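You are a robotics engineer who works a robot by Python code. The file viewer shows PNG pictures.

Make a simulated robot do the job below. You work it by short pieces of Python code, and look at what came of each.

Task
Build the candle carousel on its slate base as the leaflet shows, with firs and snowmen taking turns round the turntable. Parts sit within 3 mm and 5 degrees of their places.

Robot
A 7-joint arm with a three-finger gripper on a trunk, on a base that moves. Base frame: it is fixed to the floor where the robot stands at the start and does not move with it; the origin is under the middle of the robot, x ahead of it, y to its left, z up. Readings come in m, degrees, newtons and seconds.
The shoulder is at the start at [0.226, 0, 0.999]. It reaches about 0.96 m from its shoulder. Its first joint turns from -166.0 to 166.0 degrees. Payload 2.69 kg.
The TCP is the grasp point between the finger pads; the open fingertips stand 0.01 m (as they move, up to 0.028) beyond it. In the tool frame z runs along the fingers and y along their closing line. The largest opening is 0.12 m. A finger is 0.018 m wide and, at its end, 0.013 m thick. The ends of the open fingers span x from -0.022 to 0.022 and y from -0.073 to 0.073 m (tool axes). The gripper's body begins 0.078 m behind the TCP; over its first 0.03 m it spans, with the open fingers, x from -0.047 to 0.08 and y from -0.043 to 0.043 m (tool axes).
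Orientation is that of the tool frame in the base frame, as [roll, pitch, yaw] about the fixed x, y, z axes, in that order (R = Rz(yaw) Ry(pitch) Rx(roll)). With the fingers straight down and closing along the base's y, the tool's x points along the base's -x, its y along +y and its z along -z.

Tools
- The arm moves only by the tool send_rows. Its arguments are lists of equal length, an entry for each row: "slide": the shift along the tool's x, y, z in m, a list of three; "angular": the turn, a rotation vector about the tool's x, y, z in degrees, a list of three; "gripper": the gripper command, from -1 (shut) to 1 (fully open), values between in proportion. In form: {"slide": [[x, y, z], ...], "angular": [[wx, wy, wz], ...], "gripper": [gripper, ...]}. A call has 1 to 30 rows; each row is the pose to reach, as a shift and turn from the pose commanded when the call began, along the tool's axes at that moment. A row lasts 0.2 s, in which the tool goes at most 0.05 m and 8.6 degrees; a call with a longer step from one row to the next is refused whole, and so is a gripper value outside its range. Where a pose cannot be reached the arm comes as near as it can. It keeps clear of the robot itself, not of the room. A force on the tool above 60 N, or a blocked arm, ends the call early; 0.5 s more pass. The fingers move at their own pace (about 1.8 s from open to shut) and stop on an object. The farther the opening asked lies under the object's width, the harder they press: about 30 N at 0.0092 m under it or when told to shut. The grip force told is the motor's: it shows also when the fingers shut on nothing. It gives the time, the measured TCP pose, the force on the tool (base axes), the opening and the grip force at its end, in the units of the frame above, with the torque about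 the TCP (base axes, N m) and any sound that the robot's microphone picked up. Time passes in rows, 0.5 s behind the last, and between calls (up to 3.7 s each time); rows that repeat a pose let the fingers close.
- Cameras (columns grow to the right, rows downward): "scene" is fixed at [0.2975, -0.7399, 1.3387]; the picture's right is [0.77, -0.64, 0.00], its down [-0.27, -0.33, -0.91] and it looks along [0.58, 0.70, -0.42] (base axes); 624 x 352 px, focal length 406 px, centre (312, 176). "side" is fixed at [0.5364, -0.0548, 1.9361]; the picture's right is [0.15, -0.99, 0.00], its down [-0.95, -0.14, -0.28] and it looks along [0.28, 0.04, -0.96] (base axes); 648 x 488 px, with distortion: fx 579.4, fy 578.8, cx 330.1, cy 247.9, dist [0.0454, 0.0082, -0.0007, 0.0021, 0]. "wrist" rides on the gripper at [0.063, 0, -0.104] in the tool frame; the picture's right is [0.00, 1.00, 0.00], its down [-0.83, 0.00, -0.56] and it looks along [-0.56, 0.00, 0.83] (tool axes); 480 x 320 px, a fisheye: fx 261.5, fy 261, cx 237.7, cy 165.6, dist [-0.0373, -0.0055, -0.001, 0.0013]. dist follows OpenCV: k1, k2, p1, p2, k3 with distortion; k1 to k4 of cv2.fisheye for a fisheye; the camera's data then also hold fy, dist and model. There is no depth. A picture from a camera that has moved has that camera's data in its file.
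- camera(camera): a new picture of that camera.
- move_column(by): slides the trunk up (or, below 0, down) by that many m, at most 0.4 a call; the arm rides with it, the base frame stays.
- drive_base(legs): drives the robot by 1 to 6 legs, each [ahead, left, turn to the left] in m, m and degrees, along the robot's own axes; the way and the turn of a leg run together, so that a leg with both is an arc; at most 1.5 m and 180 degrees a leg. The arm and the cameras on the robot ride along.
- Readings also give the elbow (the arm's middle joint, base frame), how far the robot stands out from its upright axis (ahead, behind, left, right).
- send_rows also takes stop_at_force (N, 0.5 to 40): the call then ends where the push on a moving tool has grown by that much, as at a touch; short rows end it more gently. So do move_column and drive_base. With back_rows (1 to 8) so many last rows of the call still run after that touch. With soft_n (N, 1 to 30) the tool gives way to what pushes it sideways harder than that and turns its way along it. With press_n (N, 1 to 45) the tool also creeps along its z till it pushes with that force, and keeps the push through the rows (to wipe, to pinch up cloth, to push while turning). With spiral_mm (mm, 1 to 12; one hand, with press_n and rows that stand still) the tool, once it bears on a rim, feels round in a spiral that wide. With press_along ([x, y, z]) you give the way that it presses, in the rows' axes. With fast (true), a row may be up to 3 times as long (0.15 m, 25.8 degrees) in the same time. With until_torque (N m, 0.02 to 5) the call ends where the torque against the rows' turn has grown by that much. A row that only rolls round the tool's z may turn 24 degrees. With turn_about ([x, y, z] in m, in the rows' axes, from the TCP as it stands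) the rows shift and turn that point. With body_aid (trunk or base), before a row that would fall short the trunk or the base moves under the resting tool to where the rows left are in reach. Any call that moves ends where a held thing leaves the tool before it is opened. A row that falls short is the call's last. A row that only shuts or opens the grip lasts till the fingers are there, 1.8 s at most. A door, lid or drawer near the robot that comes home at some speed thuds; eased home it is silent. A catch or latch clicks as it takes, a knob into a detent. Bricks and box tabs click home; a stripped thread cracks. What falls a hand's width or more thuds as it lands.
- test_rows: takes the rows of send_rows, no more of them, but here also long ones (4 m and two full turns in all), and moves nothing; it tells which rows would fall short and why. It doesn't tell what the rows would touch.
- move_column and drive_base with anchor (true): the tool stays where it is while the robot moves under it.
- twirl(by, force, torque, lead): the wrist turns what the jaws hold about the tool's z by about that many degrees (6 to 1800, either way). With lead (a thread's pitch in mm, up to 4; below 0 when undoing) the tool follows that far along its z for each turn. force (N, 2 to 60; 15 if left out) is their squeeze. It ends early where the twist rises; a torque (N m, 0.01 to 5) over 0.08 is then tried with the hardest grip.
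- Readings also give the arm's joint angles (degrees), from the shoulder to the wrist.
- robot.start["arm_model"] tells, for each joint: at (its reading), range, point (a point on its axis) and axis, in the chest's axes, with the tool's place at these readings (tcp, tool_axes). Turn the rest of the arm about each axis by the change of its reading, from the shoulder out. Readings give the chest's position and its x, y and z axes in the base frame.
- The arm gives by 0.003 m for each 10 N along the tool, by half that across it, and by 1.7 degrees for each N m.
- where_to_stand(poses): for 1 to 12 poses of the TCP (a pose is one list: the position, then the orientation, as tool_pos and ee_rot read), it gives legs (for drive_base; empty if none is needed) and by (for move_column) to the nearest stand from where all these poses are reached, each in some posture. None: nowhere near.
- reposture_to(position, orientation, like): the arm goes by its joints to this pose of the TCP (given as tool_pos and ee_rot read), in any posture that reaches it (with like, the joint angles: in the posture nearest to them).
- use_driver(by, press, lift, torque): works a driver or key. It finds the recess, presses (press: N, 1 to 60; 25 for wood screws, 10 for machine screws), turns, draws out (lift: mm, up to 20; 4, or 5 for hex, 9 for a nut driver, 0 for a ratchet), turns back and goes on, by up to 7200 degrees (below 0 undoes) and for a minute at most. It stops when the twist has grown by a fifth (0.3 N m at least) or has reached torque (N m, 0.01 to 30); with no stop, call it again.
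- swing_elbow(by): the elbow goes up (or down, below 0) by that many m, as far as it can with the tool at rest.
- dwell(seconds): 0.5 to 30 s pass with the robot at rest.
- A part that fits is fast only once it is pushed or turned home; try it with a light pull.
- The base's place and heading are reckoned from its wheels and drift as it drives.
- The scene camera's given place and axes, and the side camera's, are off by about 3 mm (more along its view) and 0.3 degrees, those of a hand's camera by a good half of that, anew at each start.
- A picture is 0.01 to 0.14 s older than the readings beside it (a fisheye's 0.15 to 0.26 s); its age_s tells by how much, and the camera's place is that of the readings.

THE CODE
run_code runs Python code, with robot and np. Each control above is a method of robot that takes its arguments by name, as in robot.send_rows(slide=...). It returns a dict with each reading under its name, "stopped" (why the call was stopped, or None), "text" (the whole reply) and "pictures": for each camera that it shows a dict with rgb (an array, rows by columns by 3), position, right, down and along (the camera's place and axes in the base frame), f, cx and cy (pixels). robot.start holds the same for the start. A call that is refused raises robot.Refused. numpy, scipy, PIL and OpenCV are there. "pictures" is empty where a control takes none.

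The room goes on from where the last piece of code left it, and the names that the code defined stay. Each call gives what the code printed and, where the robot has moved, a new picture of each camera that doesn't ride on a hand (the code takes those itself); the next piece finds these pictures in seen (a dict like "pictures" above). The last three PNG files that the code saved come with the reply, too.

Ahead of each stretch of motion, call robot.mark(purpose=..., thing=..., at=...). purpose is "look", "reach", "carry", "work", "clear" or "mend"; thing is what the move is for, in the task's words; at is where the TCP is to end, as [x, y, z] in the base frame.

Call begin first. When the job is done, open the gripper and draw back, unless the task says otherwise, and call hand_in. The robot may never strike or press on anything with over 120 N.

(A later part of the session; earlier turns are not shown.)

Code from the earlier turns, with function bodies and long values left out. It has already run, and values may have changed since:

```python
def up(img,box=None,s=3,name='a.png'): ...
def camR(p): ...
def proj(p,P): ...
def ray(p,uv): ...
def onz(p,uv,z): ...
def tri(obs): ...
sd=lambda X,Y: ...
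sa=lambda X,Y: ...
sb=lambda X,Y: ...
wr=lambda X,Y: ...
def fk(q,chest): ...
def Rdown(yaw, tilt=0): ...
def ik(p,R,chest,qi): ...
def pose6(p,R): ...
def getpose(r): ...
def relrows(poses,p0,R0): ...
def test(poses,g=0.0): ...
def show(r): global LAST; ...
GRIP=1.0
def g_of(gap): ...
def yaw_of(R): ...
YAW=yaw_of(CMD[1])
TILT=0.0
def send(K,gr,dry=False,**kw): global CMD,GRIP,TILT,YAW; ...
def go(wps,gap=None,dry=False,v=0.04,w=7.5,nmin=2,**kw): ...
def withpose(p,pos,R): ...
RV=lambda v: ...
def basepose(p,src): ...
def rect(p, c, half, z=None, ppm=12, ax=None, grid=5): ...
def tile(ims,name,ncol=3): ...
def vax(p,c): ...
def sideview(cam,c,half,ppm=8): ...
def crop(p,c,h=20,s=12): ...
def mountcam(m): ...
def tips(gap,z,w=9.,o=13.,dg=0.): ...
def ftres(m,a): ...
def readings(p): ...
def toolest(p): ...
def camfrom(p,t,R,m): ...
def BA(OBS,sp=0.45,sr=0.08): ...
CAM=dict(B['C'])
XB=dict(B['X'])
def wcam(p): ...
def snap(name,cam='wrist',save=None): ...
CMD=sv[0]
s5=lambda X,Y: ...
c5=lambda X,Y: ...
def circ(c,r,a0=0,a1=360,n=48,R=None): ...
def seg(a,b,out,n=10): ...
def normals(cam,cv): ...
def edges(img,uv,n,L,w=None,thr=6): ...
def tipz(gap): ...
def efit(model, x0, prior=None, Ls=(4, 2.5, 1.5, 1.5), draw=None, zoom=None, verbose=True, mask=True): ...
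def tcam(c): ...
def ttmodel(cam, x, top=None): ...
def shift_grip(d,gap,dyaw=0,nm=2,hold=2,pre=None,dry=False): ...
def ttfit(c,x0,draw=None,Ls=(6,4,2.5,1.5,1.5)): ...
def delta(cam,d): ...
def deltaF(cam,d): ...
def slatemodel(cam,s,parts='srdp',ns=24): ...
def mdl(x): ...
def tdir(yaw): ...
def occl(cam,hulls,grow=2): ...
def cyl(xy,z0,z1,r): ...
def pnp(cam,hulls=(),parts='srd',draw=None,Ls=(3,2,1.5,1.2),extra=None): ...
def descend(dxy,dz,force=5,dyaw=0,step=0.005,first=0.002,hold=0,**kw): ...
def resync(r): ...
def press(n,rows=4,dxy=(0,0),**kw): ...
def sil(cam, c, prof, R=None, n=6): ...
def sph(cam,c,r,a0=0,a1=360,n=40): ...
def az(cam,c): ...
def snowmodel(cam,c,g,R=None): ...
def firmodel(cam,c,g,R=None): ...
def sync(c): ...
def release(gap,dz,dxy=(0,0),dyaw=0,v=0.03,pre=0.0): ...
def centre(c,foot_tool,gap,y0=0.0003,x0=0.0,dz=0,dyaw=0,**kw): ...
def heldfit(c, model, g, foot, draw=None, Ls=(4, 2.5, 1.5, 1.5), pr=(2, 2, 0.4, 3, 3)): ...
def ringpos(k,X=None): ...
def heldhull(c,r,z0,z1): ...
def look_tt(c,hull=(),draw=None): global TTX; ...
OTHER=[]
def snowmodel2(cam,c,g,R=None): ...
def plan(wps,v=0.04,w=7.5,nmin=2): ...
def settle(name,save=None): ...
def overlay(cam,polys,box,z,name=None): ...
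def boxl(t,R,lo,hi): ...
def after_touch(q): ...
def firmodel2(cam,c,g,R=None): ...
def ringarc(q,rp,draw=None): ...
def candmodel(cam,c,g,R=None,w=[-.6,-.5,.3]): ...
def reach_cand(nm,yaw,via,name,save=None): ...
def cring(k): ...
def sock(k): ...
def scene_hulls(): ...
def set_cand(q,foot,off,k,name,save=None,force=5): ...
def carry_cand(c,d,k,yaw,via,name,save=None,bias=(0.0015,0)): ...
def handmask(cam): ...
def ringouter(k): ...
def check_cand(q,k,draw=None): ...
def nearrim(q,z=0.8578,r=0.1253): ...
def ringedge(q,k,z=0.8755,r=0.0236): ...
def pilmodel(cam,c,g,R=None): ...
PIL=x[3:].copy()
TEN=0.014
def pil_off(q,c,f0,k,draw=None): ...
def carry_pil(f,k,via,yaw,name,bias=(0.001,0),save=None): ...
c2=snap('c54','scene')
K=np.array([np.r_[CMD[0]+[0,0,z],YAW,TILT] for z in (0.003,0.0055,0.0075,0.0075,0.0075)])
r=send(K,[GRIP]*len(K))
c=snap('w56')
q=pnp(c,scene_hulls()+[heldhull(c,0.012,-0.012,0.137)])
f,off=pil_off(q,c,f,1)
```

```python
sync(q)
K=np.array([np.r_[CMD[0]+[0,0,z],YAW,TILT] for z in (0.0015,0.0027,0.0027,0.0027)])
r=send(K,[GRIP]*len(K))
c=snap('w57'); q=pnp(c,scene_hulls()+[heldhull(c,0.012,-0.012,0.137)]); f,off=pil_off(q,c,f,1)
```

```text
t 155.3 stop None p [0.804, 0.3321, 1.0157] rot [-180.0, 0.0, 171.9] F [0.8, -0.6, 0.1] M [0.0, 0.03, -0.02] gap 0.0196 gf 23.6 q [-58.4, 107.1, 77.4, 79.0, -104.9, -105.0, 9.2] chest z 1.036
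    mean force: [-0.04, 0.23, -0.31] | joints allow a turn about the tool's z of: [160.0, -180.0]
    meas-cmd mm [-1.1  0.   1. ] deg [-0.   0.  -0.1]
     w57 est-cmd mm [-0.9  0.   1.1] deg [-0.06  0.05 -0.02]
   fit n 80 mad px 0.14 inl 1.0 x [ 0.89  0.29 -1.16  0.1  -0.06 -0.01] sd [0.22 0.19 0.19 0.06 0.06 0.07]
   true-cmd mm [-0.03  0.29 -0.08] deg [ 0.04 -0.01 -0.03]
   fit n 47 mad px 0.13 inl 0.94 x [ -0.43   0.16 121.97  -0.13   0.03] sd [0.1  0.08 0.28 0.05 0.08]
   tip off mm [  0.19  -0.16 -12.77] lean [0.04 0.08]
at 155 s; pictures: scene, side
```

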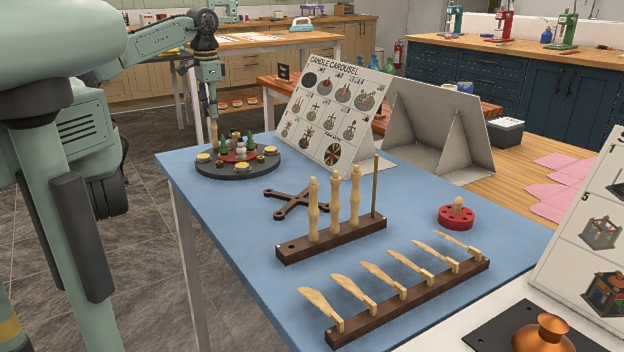

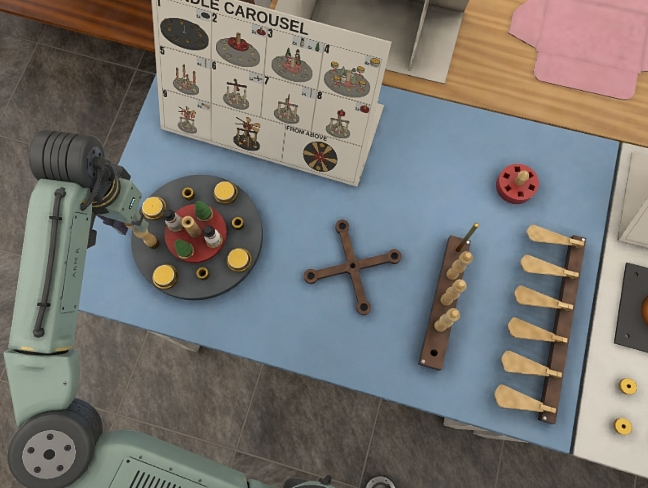

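```python
sync(q)
r=descend([0,0],0.005,force=4,step=0.0025,first=0.002)
r=press(30,6)
c=snap('w58'); q=pnp(c,scene_hulls()+[heldhull(c,0.012,-0.012,0.137)]); f,off=pil_off(q,c,f,1)
```

```text
t 156.8 stop stopped in row 3: the force on the tool changed by as much as was asked; the commanded pose now lies on the row's line, as far along as the tool got p [0.8052, 0.3318, 1.012] rot [-180.0, 0.0, 171.9] F [0.0, 0.7, 0.1] M [0.03, 0.0, 0.0] gap 0.0196 gf 23.7 q [-58.4, 106.7, 77.5, 79.2, -104.6, -104.9, 9.1] chest z 1.036
    joints allow a turn about the tool's z of: [160.0, -180.0] | stopped in row 3: the force on the tool changed by as much as was asked; the commanded pose now lies on the row's line, as far along as the tool got
    meas-cmd mm [ 0.1 -0.6  2.4] deg [-0.   0.  -0.1]
t 158.3 stop None p [0.8056, 0.3323, 1.0001] rot [179.7, 0.3, 171.8] F [-0.5, 1.5, 15.9] M [0.01, 0.01, 0.0] gap 0.0189 gf 22.0 q [-58.9, 105.3, 77.7, 80.8, -103.4, -103.9, 8.4] chest z 1.0355
    mean force: [-0.18, 0.91, 14.97] | joints allow a turn about the tool's z of: [160.0, -180.0]
    meas-cmd mm [  0.5  -0.1 -11.9] deg [ 0.25 -0.34 -0.2 ]
    sank mm 11.9
     w58 est-cmd mm [  0.5  -0.1 -12.1] deg [ 0.26 -0.37 -0.11]
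   fit n 86 mad px 0.1 inl 1.0 x [ 0.14  0.06  0.92  0.09 -0.01  0.07] sd [0.2  0.17 0.17 0.06 0.06 0.06]
   true-cmd mm [  0.66  -0.08 -11.18] deg [ 0.36 -0.38 -0.04]
   fit n 40 mad px 0.2 inl 0.82 x [ -2.14  -0.45 121.91  -0.84   0.18] sd [0.11 0.1  0.29 0.06 0.08]
   tip off mm [  3.27  -0.5  -26.51] lean [-0.09  0.45]
at 158 s; pictures: scene, side
```

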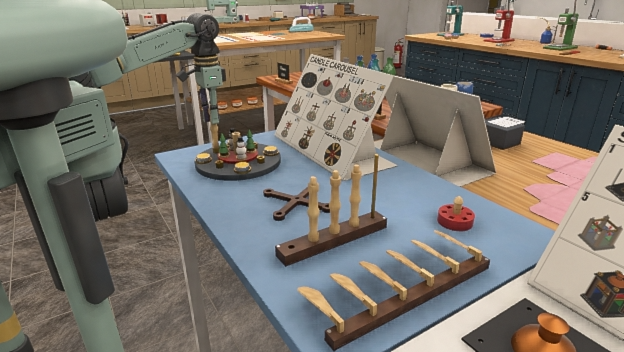

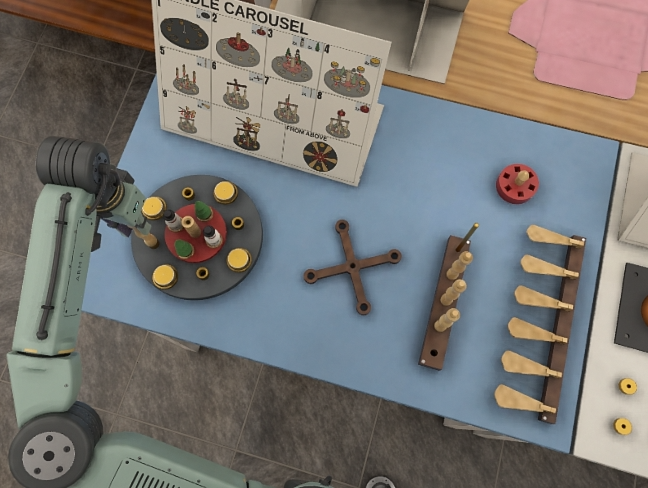

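```python
f,off=pil_off(q,c,np.array([0,0.0002,0.1105]),1,'b.png')
c2=snap('c58','scene'); up(c2['rgb'],(185,90,265,180),8,'c.png')
```

```text
fit n 45 mad px 0.08 inl 1.0 x [  0.47  -0.29 110.63  -0.42   1.04] sd [0.1  0.08 0.27 0.04 0.09]
   tip off mm [  0.44   0.09 -15.24] lean [ 0.71 -0.09]
at 158 s; pictures: b.png, c.png
```

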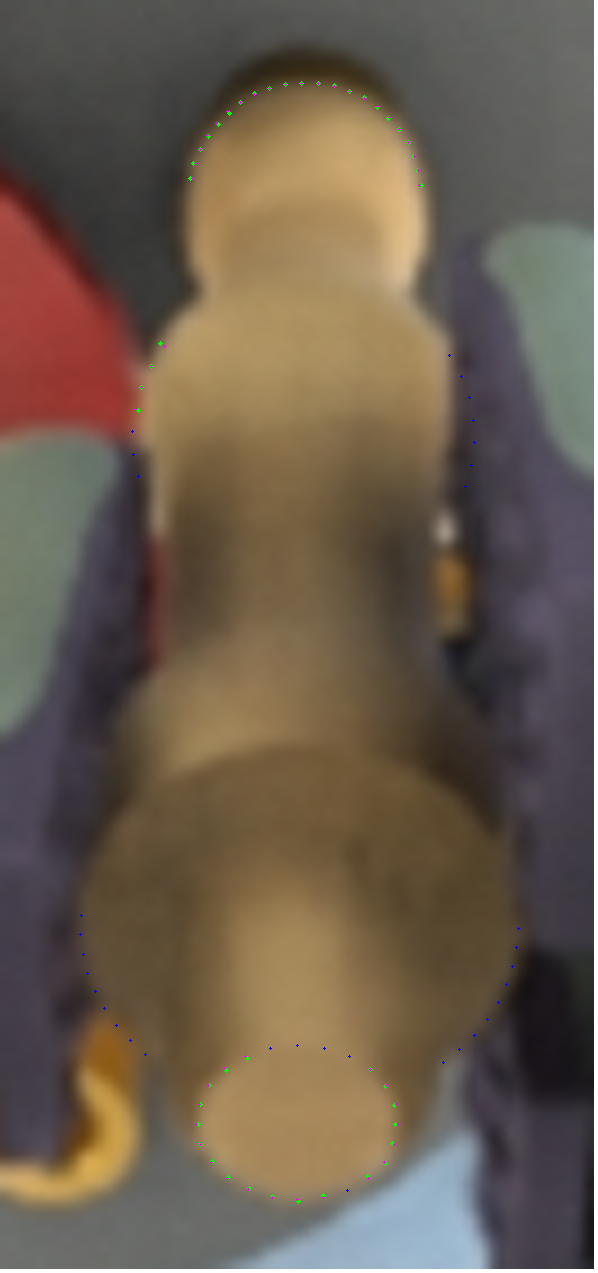

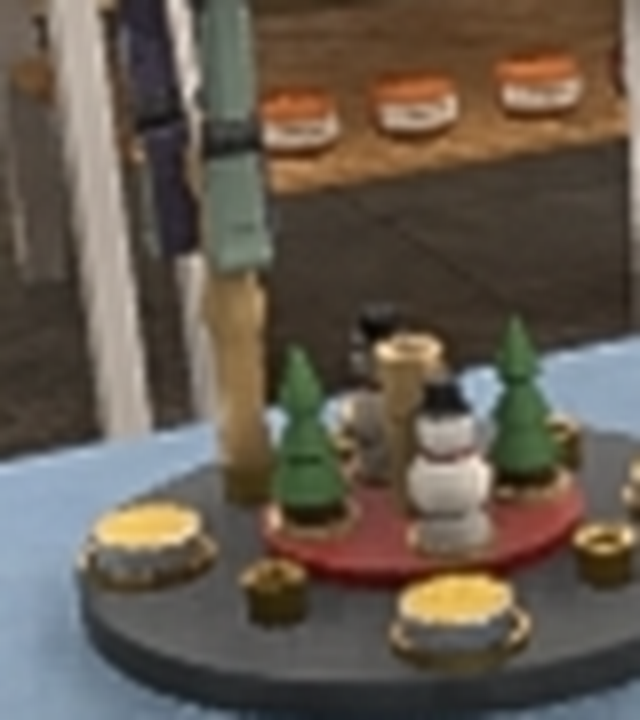

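```python
CMD[0]=q['true'][0]-[0,0,0.008]
PILS=[]
robot.mark(purpose='clear',thing='pillar',at=[0.805,0.333,1.075])
r=send(np.array([np.r_[CMD[0]+[0,0,0.0035],YAW,TILT],np.r_[CMD[0]+[0,0,0.007],YAW,TILT]]),[GRIP]*2)
release(0.042,0.075); OTHER.append(cyl(sock(1),0.875,1.026,0.012))
c=snap('w59',save='a.png')
def check_pil(q,k,draw=None):
    x=efit(lambda x:pilmodel(q,x[:3]/1000,PIL,RV([x[3],x[4],0])),np.r_[sock(k)[:2]*1000,890.2,0,0],np.array([.5,.5,1,2,2]),Ls=(3,2,1.5),draw=draw)
    top=x[:3]+RV([x[3],x[4],0])[:,2]*134.3; print('   pillar',k,'top off',np.round(top[:2]-sock(k)[:2]*1000,2),'z',round(top[2],1)); return top
q=pnp(c,scene_hulls()); check_pil(q,1)
def reach_pil(nm,via,name,yaw=-8,save=None):
    p=XB[nm][:2]+[0.0005,0.001]
    robot.mark(purpose='reach',thing='pillar',at=[round(p[0],3),round(p[1],3),1.003])
    wps=via+[(np.r_[p+[0.002,0.03],1.07],yaw),(np.r_[p,1.05],yaw),(np.r_[p,1.003],yaw)]
    tx=go(wps,gap=0.042,dry=True); assert 'every' in tx,tx
    go(wps,gap=0.042); c=settle(name,save=save); t,R=c['true']
    f,ax=heldfit(c,pilmodel,PIL,R.T@(np.r_[XB[nm][:2]+[-0.001,0.001],0.8813]-t),'c.png',pr=(3,3,.7,1.5,1.5),Ls=(6,4,2.5,1.5)); print('head',(f+ax*0.113)*1000); sync(c); return c,f,ax
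c,f,ax=reach_pil('pil2',[([0.77,0.1,1.08],-8)],'w60',save='b.png')
```

```text
t 159.1 stop None p [0.8053, 0.3314, 1.0003] rot [179.9, 0.2, 171.9] F [-0.1, 1.0, 3.8] M [0.06, -0.03, -0.02] gap 0.0189 gf 21.2 q [-58.8, 105.4, 77.6, 80.6, -103.5, -104.1, 8.5] chest z 1.036
    joints allow a turn about the tool's z of: [160.0, -180.0]
    meas-cmd mm [-0.4 -0.9  0.5] deg [ 0.07 -0.21 -0.1 ]
t 161.2 stop None p [0.8048, 0.3318, 1.0722] rot [179.9, 0.2, 171.9] F [0.1, -0.5, 0.3] M [-0.01, 0.01, 0.01] gap 0.0424 gf 0.1 q [-56.0, 111.0, 74.3, 72.5, -106.4, -110.2, 11.3] chest z 1.0357
    joints allow a turn about the tool's z of: [160.0, -190.0]
    meas-cmd mm [-0.9 -0.5 -2.6] deg [ 0.07 -0.21 -0.1 ]
     w59 est-cmd mm [-0.4 -0.4 -2.7] deg [ 0.03 -0.21 -0.03]
   fit n 145 mad px 0.11 inl 1.0 x [-0.52  0.25 -3.01  0.13 -0.01  0.03] sd [0.26 0.22 0.19 0.06 0.06 0.05]
   true-cmd mm [-0.88 -0.13 -5.66] deg [ 0.16 -0.22 -0.  ]
   fit n 56 mad px 0.1 inl 0.96 x [805.82 332.74 890.1    0.02   0.24] sd [0.15 0.09 0.69 0.06 0.1 ]
   pillar 1 top off [1.03 0.01] z 1024.4
t 165.2 stop None p [0.7275, -0.2207, 1.0013] rot [-180.0, 0.0, 171.9] F [-0.3, -0.3, -0.1] M [-0.03, -0.01, -0.02] gap 0.0424 gf 0.1 q [-12.1, 110.6, 69.2, 118.3, -118.1, -97.3, -78.2] chest z 1.0373
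    joints allow a turn about the tool's z of: [250.0, -100.0]
    meas-cmd mm [-3.1 -0.4 -1.7] deg [-0.   0.  -0.1]
    rest F [-0.29, 0.23, -0.16] gap 0.0424
     w60 est-cmd mm [-3.3  0.3 -1. ] deg [-0.04  0.   -0.03]
   fit n 73 mad px 0.11 inl 0.99 x [ -1.47  -0.51 119.98  -0.17   0.13] sd [0.11 0.07 0.31 0.04 0.09]
head [-1.7366 -0.1776  6.976 ]
at 166 s; pictures: scene, side, a.png, b.png, c.png
```

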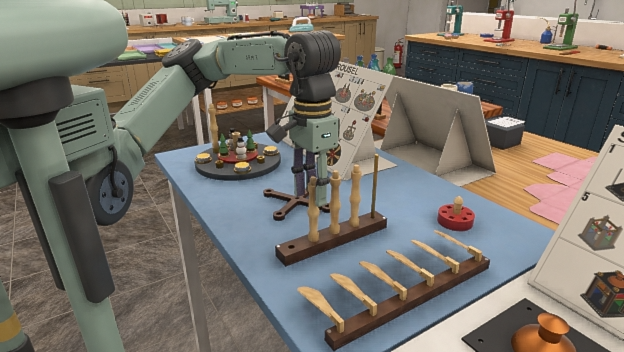

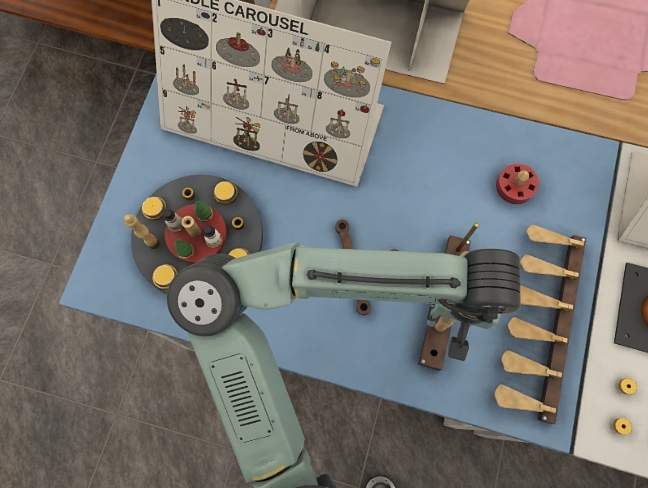

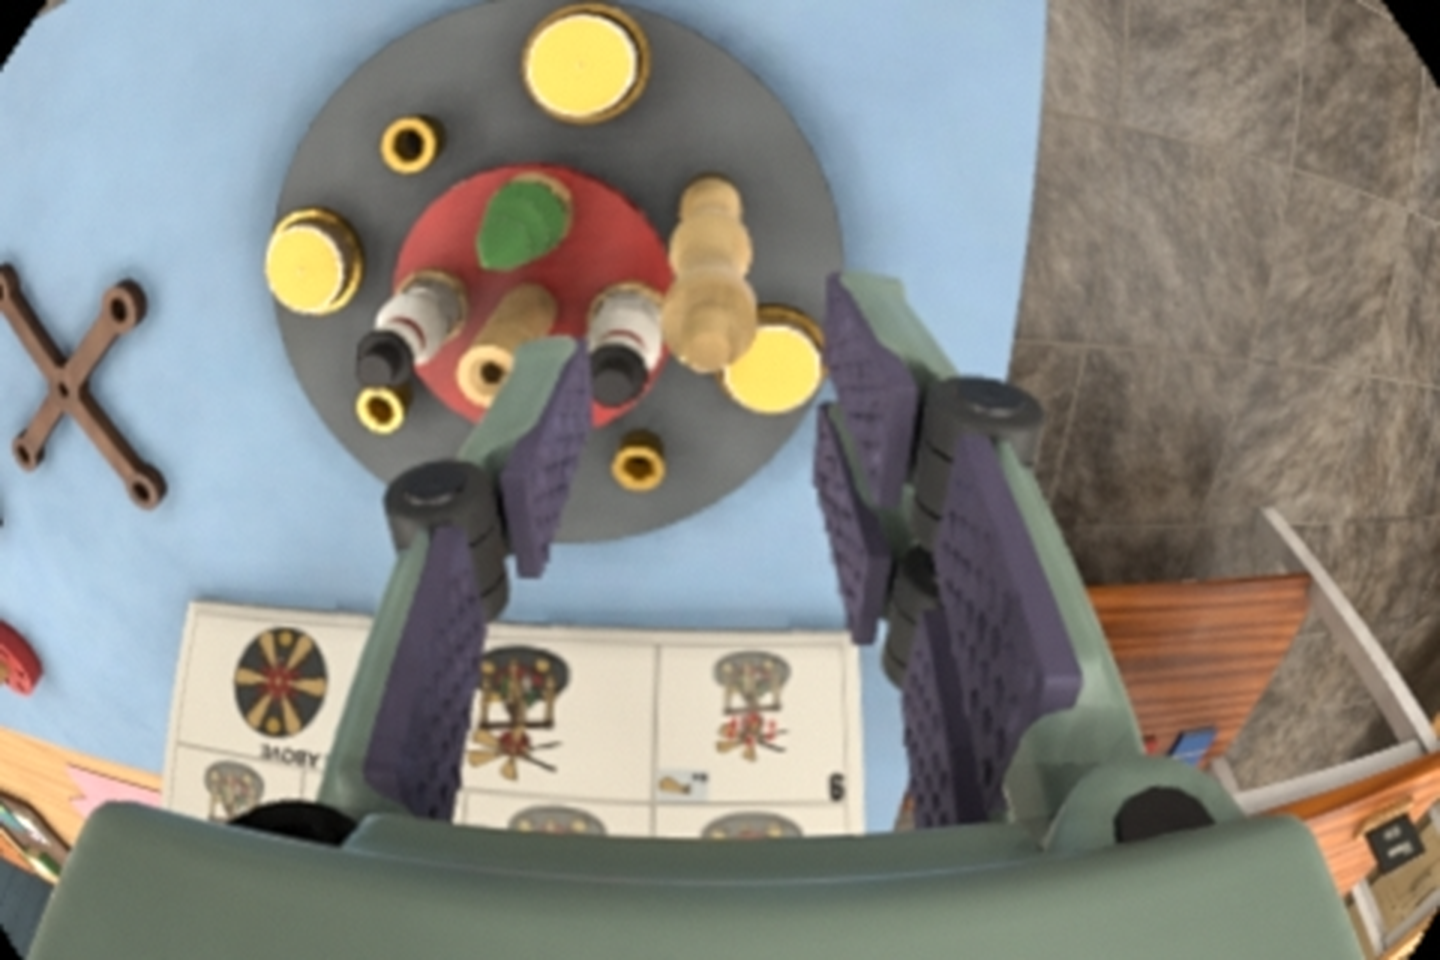

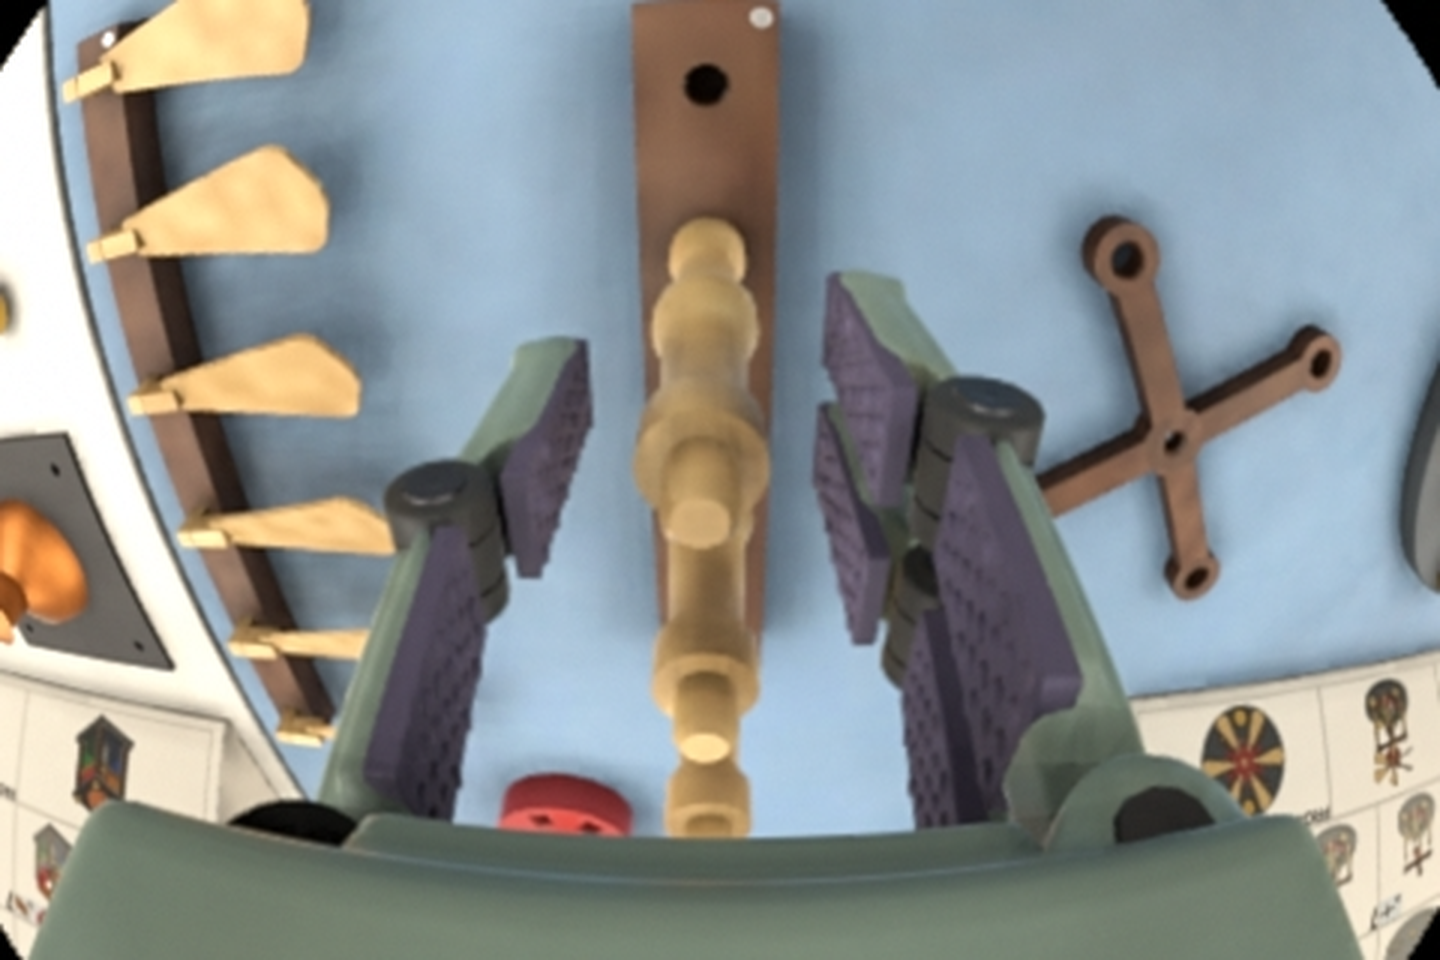

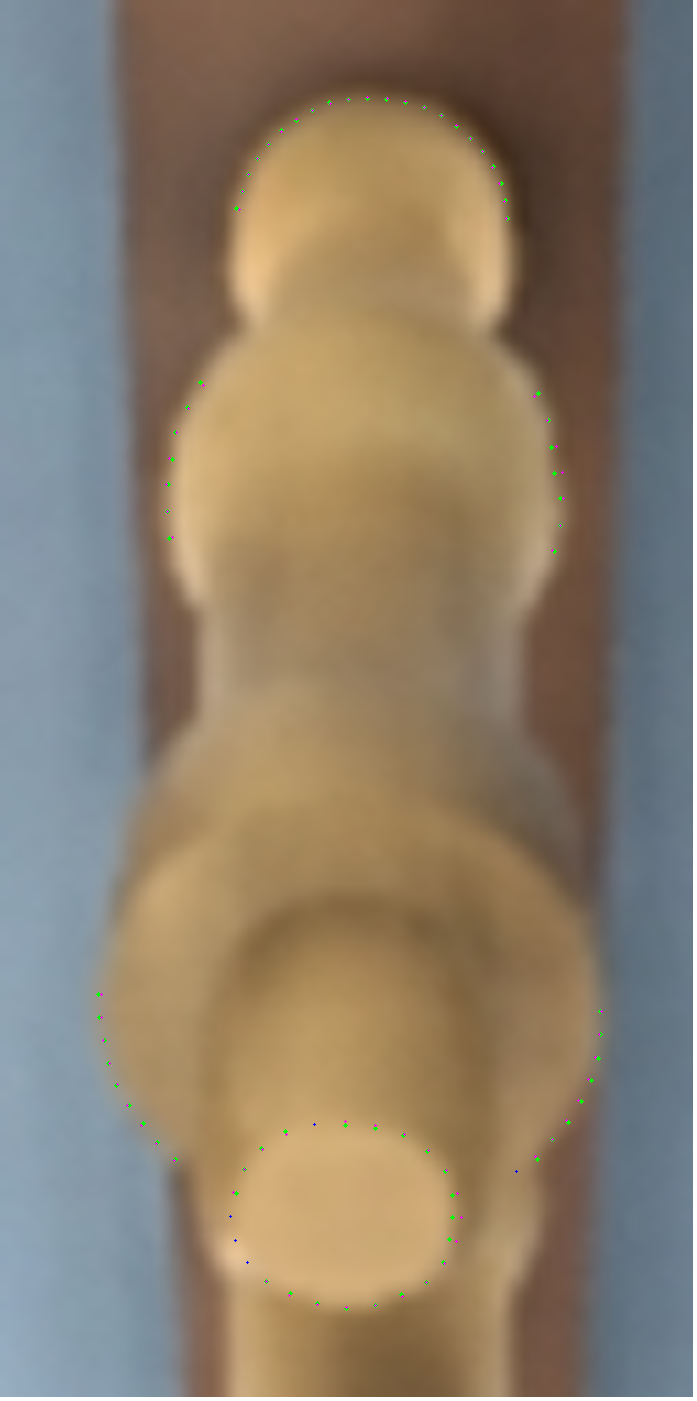

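```python
def take_pil(c,f,ax,k,name):
    head=f+ax*0.113
    centre(c,head,0.004,nm=1 if np.hypot(*head[:2])<0.0012 else 2,y0=0.00035,hold=2,dz=0.1218-f[2])
    c=snap(name); f,ax=heldfit(c,pilmodel,PIL,[0,0.0003,0.1218],None,pr=(2,2,.7,2,2))
    robot.mark(purpose='carry',thing='pillar',at=list(np.round(sock(k)+[0,0,0.121],4))); return f
def set_pil(q,f,off,k,name):
    sync(q); descend(-off[:2]*0.8,off[2]+TEN+0.0055,force=6,step=0.003,first=0.0005)
    c=snap(name); q=pnp(c,scene_hulls()+[heldhull(c,0.012,-0.012,0.137)]); f,off=pil_off(q,c,f,k)
    return off[2]<-0.0138,q,f,off
f=take_pil(c,f,ax,0,'w61'); p0=CMD[0].copy()
q,f,off=carry_pil(f,0,[(p0+[0,0,0.032],-8),(p0+[0.012,0.06,0.052],-8),([0.86,0.05,1.06],-8),([0.94,0.21,1.06],-8)],-8,'w62',bias=(0.002,0),save='a.png')
if np.hypot(*off[:2])<0.004 and off[2]>0.001: ok,q,f,off=set_pil(q,f,off,0,'w63'); print(ok)
```

```text
t 167.3 stop None p [0.7285, -0.2219, 1.0031] rot [-180.0, 0.0, 172.0] F [-0.7, 0.0, 0.0] M [0.02, -0.01, 0.03] gap 0.0198 gf 30.4 q [-11.9, 110.7, 69.1, 117.7, -118.2, -97.5, -78.0] chest z 1.0373
    mean force: [0.05, -0.07, 0.04] | joints allow a turn about the tool's z of: [250.0, -100.0]
    meas-cmd mm [-0.5 -1.1 -0.7] deg [-0.  0.  0.]
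     w61 est-cmd mm [-0.1 -0.3 -1. ] deg [-0.03  0.07  0.05]
   fit n 48 mad px 0.13 inl 1.0 x [  0.32   0.62 121.99   0.17  -0.04] sd [0.13 0.08 0.5  0.05 0.12]
t 171.6 stop None p [0.9121, 0.2877, 1.0313] rot [-180.0, 0.0, 172.0] F [0.5, -0.5, -0.9] M [-0.02, 0.02, 0.02] gap 0.0198 gf 30.0 q [-37.8, 105.7, 76.2, 59.4, -97.1, -109.6, 8.8] chest z 1.0376
    joints allow a turn about the tool's z of: [160.0, -180.0]
    meas-cmd mm [ 1.6  1.1 -0.1] deg [-0.  0.  0.]
    rest F [-0.18, -0.13, -0.43] gap 0.0198
     w62 est-cmd mm [ 2.6 -0.3  0.2] deg [-0.04  0.07  0.06]
   fit n 62 mad px 0.09 inl 1.0 x [ 0.38  0.4  -0.69  0.01 -0.02 -0.  ] sd [0.25 0.26 0.22 0.07 0.07 0.07]
   true-cmd mm [ 3.03  0.1  -0.49] deg [-0.02  0.05  0.05]
   fit n 38 mad px 0.25 inl 0.92 x [  0.32   0.6  122.06   0.09  -0.04] sd [0.12 0.09 0.29 0.06 0.09]
   tip off mm [0.93 0.05 3.45] lean [-0.01 -0.06]
t 174.5 stop stopped in row 9: the force on the tool changed by as much as was asked; the commanded pose now lies on the row's line, as far along as the tool got p [0.9122, 0.2852, 1.0134] rot [179.9, 0.0, 171.9] F [0.5, 1.2, 1.0] M [0.04, -0.03, 0.02] gap 0.0198 gf 30.0 q [-38.7, 103.8, 76.1, 62.1, -96.0, -108.5, 7.6] chest z 1.0375
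    joints allow a turn about the tool's z of: [160.0, -180.0] | stopped in row 9: the force on the tool changed by as much as was asked; the commanded pose now lies on the row's line, as far along as the tool got
    meas-cmd mm [-0.6 -1.5  5.4] deg [ 0.1  -0.01 -0.1 ]
     w63 est-cmd mm [-0.5 -1.6 -0.1] deg [ 0.07 -0.05 -0.05]
   fit n 63 mad px 0.1 inl 1.0 x [ 0.61  1.09 -0.41 -0.01 -0.01  0.01] sd [0.22 0.24 0.19 0.07 0.07 0.07]
   true-cmd mm [ 0.1  -0.52 -0.52] deg [ 0.07 -0.06 -0.04]
   fit n 45 mad px 0.19 inl 0.91 x [  0.24   0.64 122.15   0.13  -0.04] sd [0.11 0.08 0.28 0.05 0.09]
   tip off mm [  0.62  -0.25 -14.7 ] lean [-0.11 -0.19]
True
at 175 s; pictures: scene, side, a.png, b.png
```

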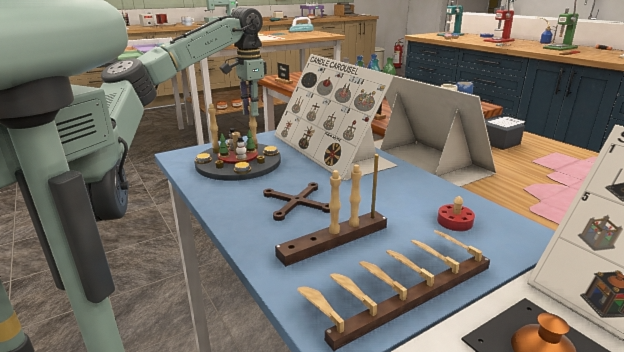

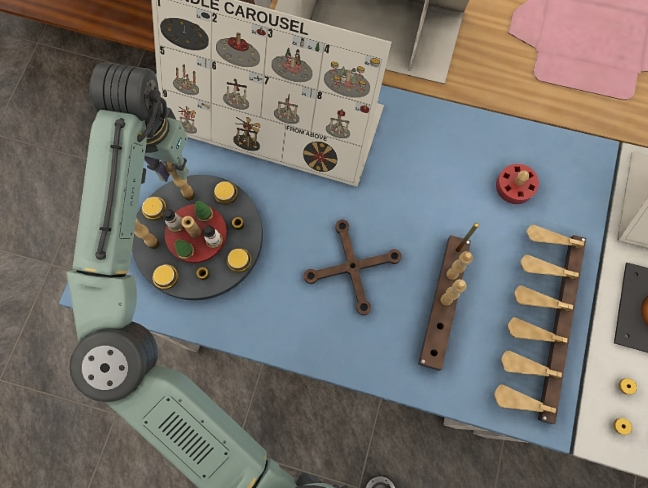

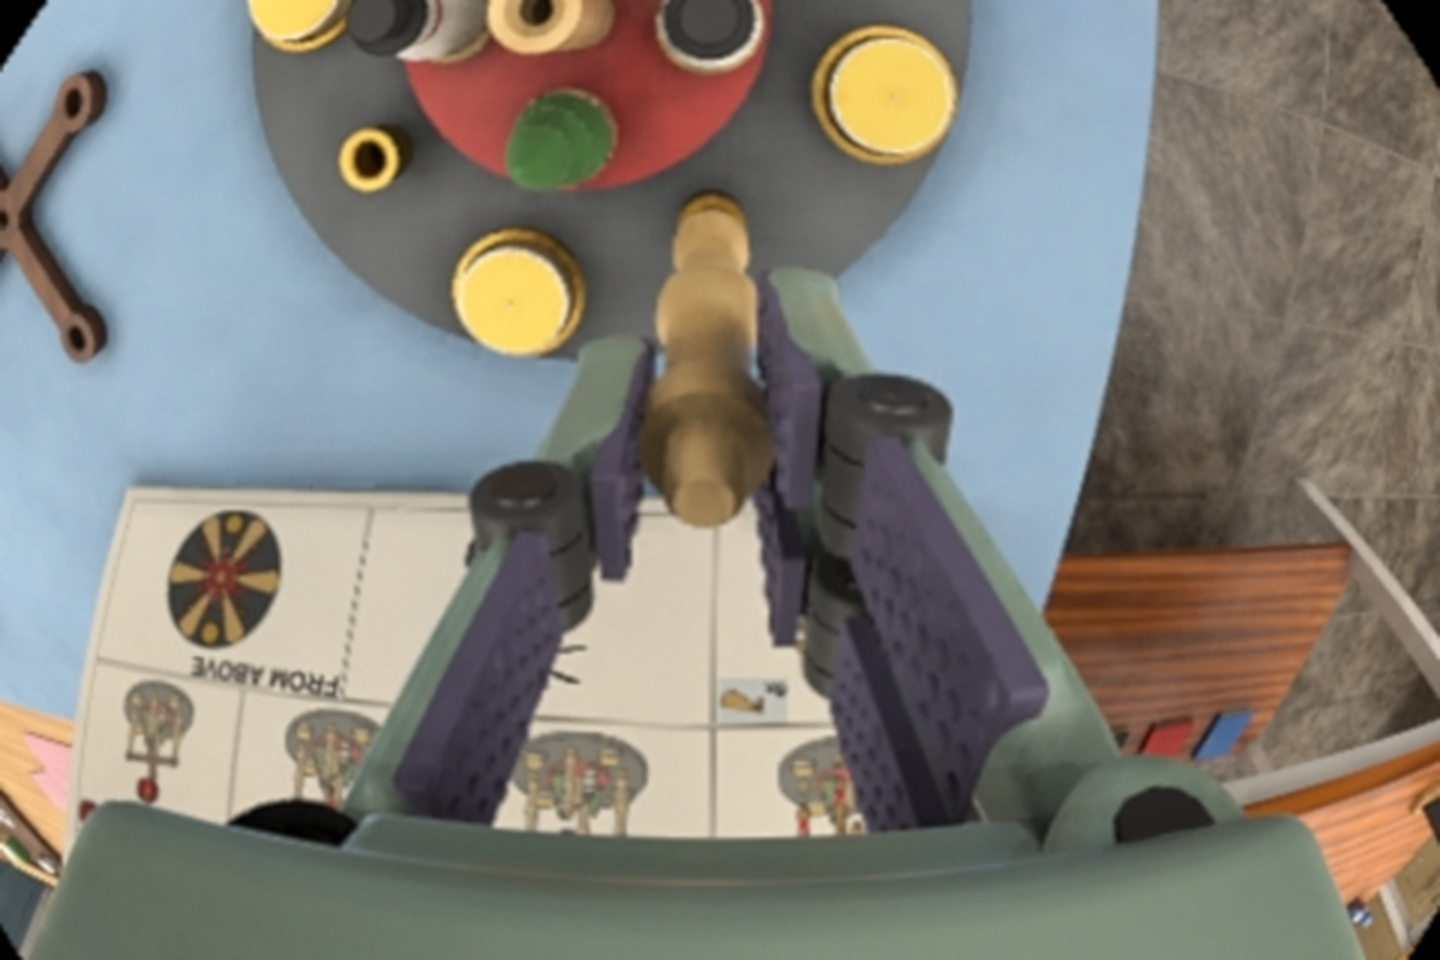

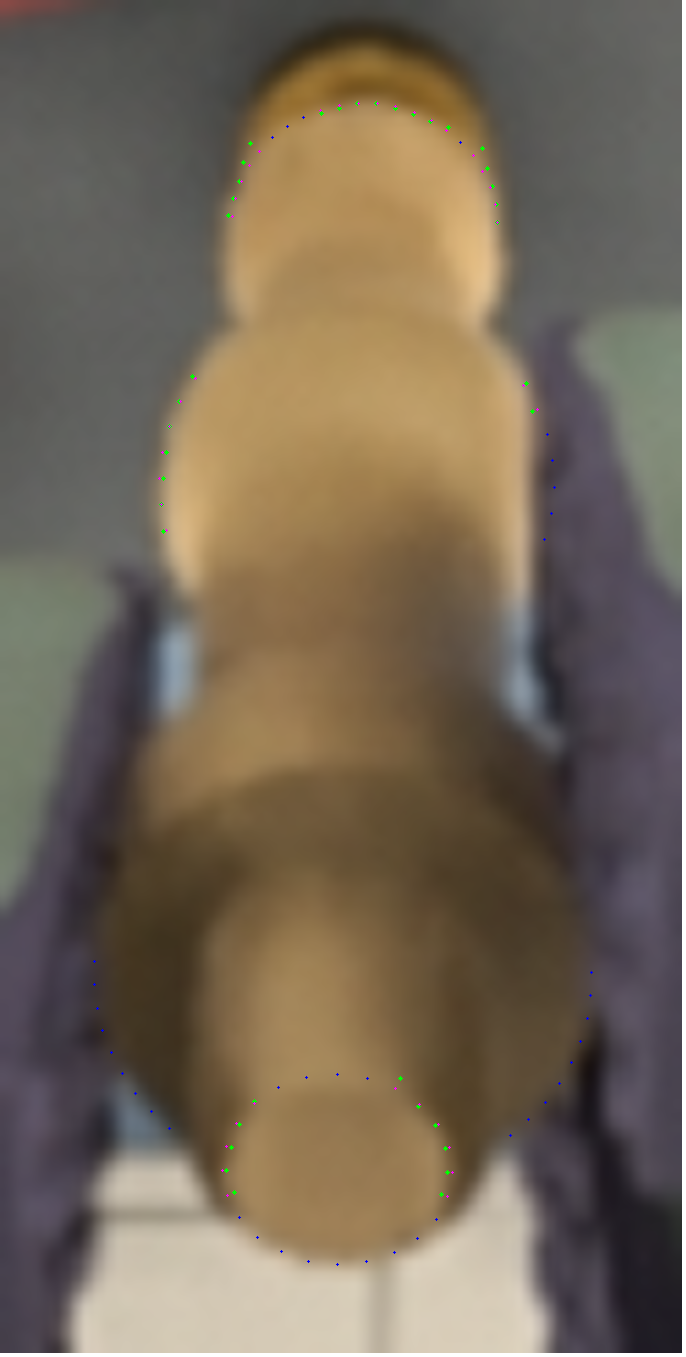

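```python
def leave_pil(q,k,name,save=None):
    after_touch(q); robot.mark(purpose='clear',thing='pillar',at=list(np.round(CMD[0]+[0,0,0.062],3)))
    release(0.042,0.062); OTHER.append(cyl(sock(k),0.875,1.026,0.012))
    c=snap(name,save=save); q=pnp(c,scene_hulls()); CAM[name]=q; check_pil(q,k)
leave_pil(q,0,'w64')
c,f,ax=reach_pil('pil3',[([0.85,0.06,1.08],-8)],'w65')
assert np.hypot(*f[:2])<0.005
f=take_pil(c,f,ax,2,'w66'); p0=CMD[0].copy()
q,f,off=carry_pil(f,2,[(p0+[0,0,0.032],-8),(p0+[-0.004,0.06,0.052],-8),([0.755,0.13,1.058],-8)],-8,'w67',bias=(0.0015,0),save='a.png')
if np.hypot(*off[:2])<0.004 and off[2]>0.001: ok,q,f,off=set_pil(q,f,off,2,'w68'); print(ok)
```

```text
t 176.5 stop None p [0.9113, 0.2847, 1.0753] rot [179.9, 0.0, 172.0] F [-0.1, 1.3, 0.4] M [0.02, -0.02, 0.01] gap 0.0417 gf 0.1 q [-35.2, 111.0, 78.2, 52.8, -100.5, -111.6, 11.8] chest z 1.0372
    joints allow a turn about the tool's z of: [160.0, -190.0]
    meas-cmd mm [-1.6 -1.5  0.5] deg [ 0.1  -0.01  0.  ]
     w64 est-cmd mm [-1.2 -0.3  0.4] deg [0.07 0.01 0.03]
   fit n 68 mad px 0.09 inl 1.0 x [ 1.17  0.09 -1.03  0.01 -0.04  0.  ] sd [0.3  0.31 0.27 0.07 0.07 0.07]
   true-cmd mm [-0.04 -0.24 -0.61] deg [ 0.07 -0.03  0.03]
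   fit n 60 mad px 0.1 inl 1.0 x [912.72 287.18 890.58  -0.04   0.08] sd [0.14 0.09 0.63 0.05 0.12]
   pillar 0 top off [ 0.62 -0.02] z 1024.9
t 180.5 stop None p [0.7787, -0.2271, 1.0027] rot [179.9, 0.0, 172.0] F [-0.1, -0.4, 0.6] M [0.01, -0.03, 0.0] gap 0.0417 gf 0.1 q [-8.5, 109.9, 72.8, 109.4, -114.6, -98.7, -72.2] chest z 1.038
    joints allow a turn about the tool's z of: [250.0, -100.0]
    meas-cmd mm [-1.  -0.4 -0.3] deg [ 0.1  -0.01  0.  ]
    rest F [-0.14, 0.39, 0.11] gap 0.0417
     w65 est-cmd mm [-1.2 -1.1 -0.5] deg [0.06 0.02 0.02]
   fit n 72 mad px 0.09 inl 0.99 x [ -0.75   0.87 121.36  -0.22   0.2 ] sd [0.11 0.07 0.32 0.04 0.08]
head [-1.1413  1.2957  8.3572]
t 182.5 stop None p [0.7789, -0.2265, 1.003] rot [179.9, 0.0, 171.9] F [-0.4, 0.6, 0.9] M [0.02, -0.01, 0.0] gap 0.0195 gf 30.2 q [-8.7, 109.9, 72.7, 109.3, -114.6, -98.8, -71.9] chest z 1.038
    mean force: [0.07, 0.22, 0.03] | joints allow a turn about the tool's z of: [250.0, -100.0]
    meas-cmd mm [-0.9  0.4  0. ] deg [ 0.1  -0.01 -0.1 ]
     w66 est-cmd mm [-0.8  0.1 -0.2] deg [ 0.1  -0.    0.01]
   fit n 49 mad px 0.09 inl 0.98 x [  0.26  -0.7  121.98  -0.55   0.04] sd [0.13 0.08 0.5  0.05 0.12]
t 186.1 stop None p [0.7597, 0.2296, 1.0305] rot [179.9, 0.0, 171.9] F [0.3, 0.3, -1.2] M [-0.02, -0.04, -0.01] gap 0.0195 gf 29.8 q [-64.8, 107.4, 69.5, 100.8, -111.7, -105.9, -8.6] chest z 1.0359
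    joints allow a turn about the tool's z of: [180.0, -100.0]
    meas-cmd mm [ 0.9  3.2 -0.9] deg [ 0.1  -0.01 -0.1 ]
    rest F [-0.1, -0.11, -0.34] gap 0.0195
     w67 est-cmd mm [-0.3  2.4  0.3] deg [ 0.11  0.   -0.03]
   fit n 32 mad px 0.11 inl 1.0 x [ 0.43  0.   -0.6   0.01  0.   -0.  ] sd [0.27 0.28 0.25 0.07 0.07 0.08]
   true-cmd mm [ 0.13  2.42 -0.29] deg [ 0.12  0.01 -0.03]
   fit n 48 mad px 0.22 inl 0.75 x [  2.36  -1.98 122.05  -1.11   1.1 ] sd [0.12 0.11 0.28 0.05 0.08]
   tip off mm [-3.94  1.51  3.64] lean [1.25 0.83]
at 187 s; pictures: scene, side, c.png, a.png, b.png
```

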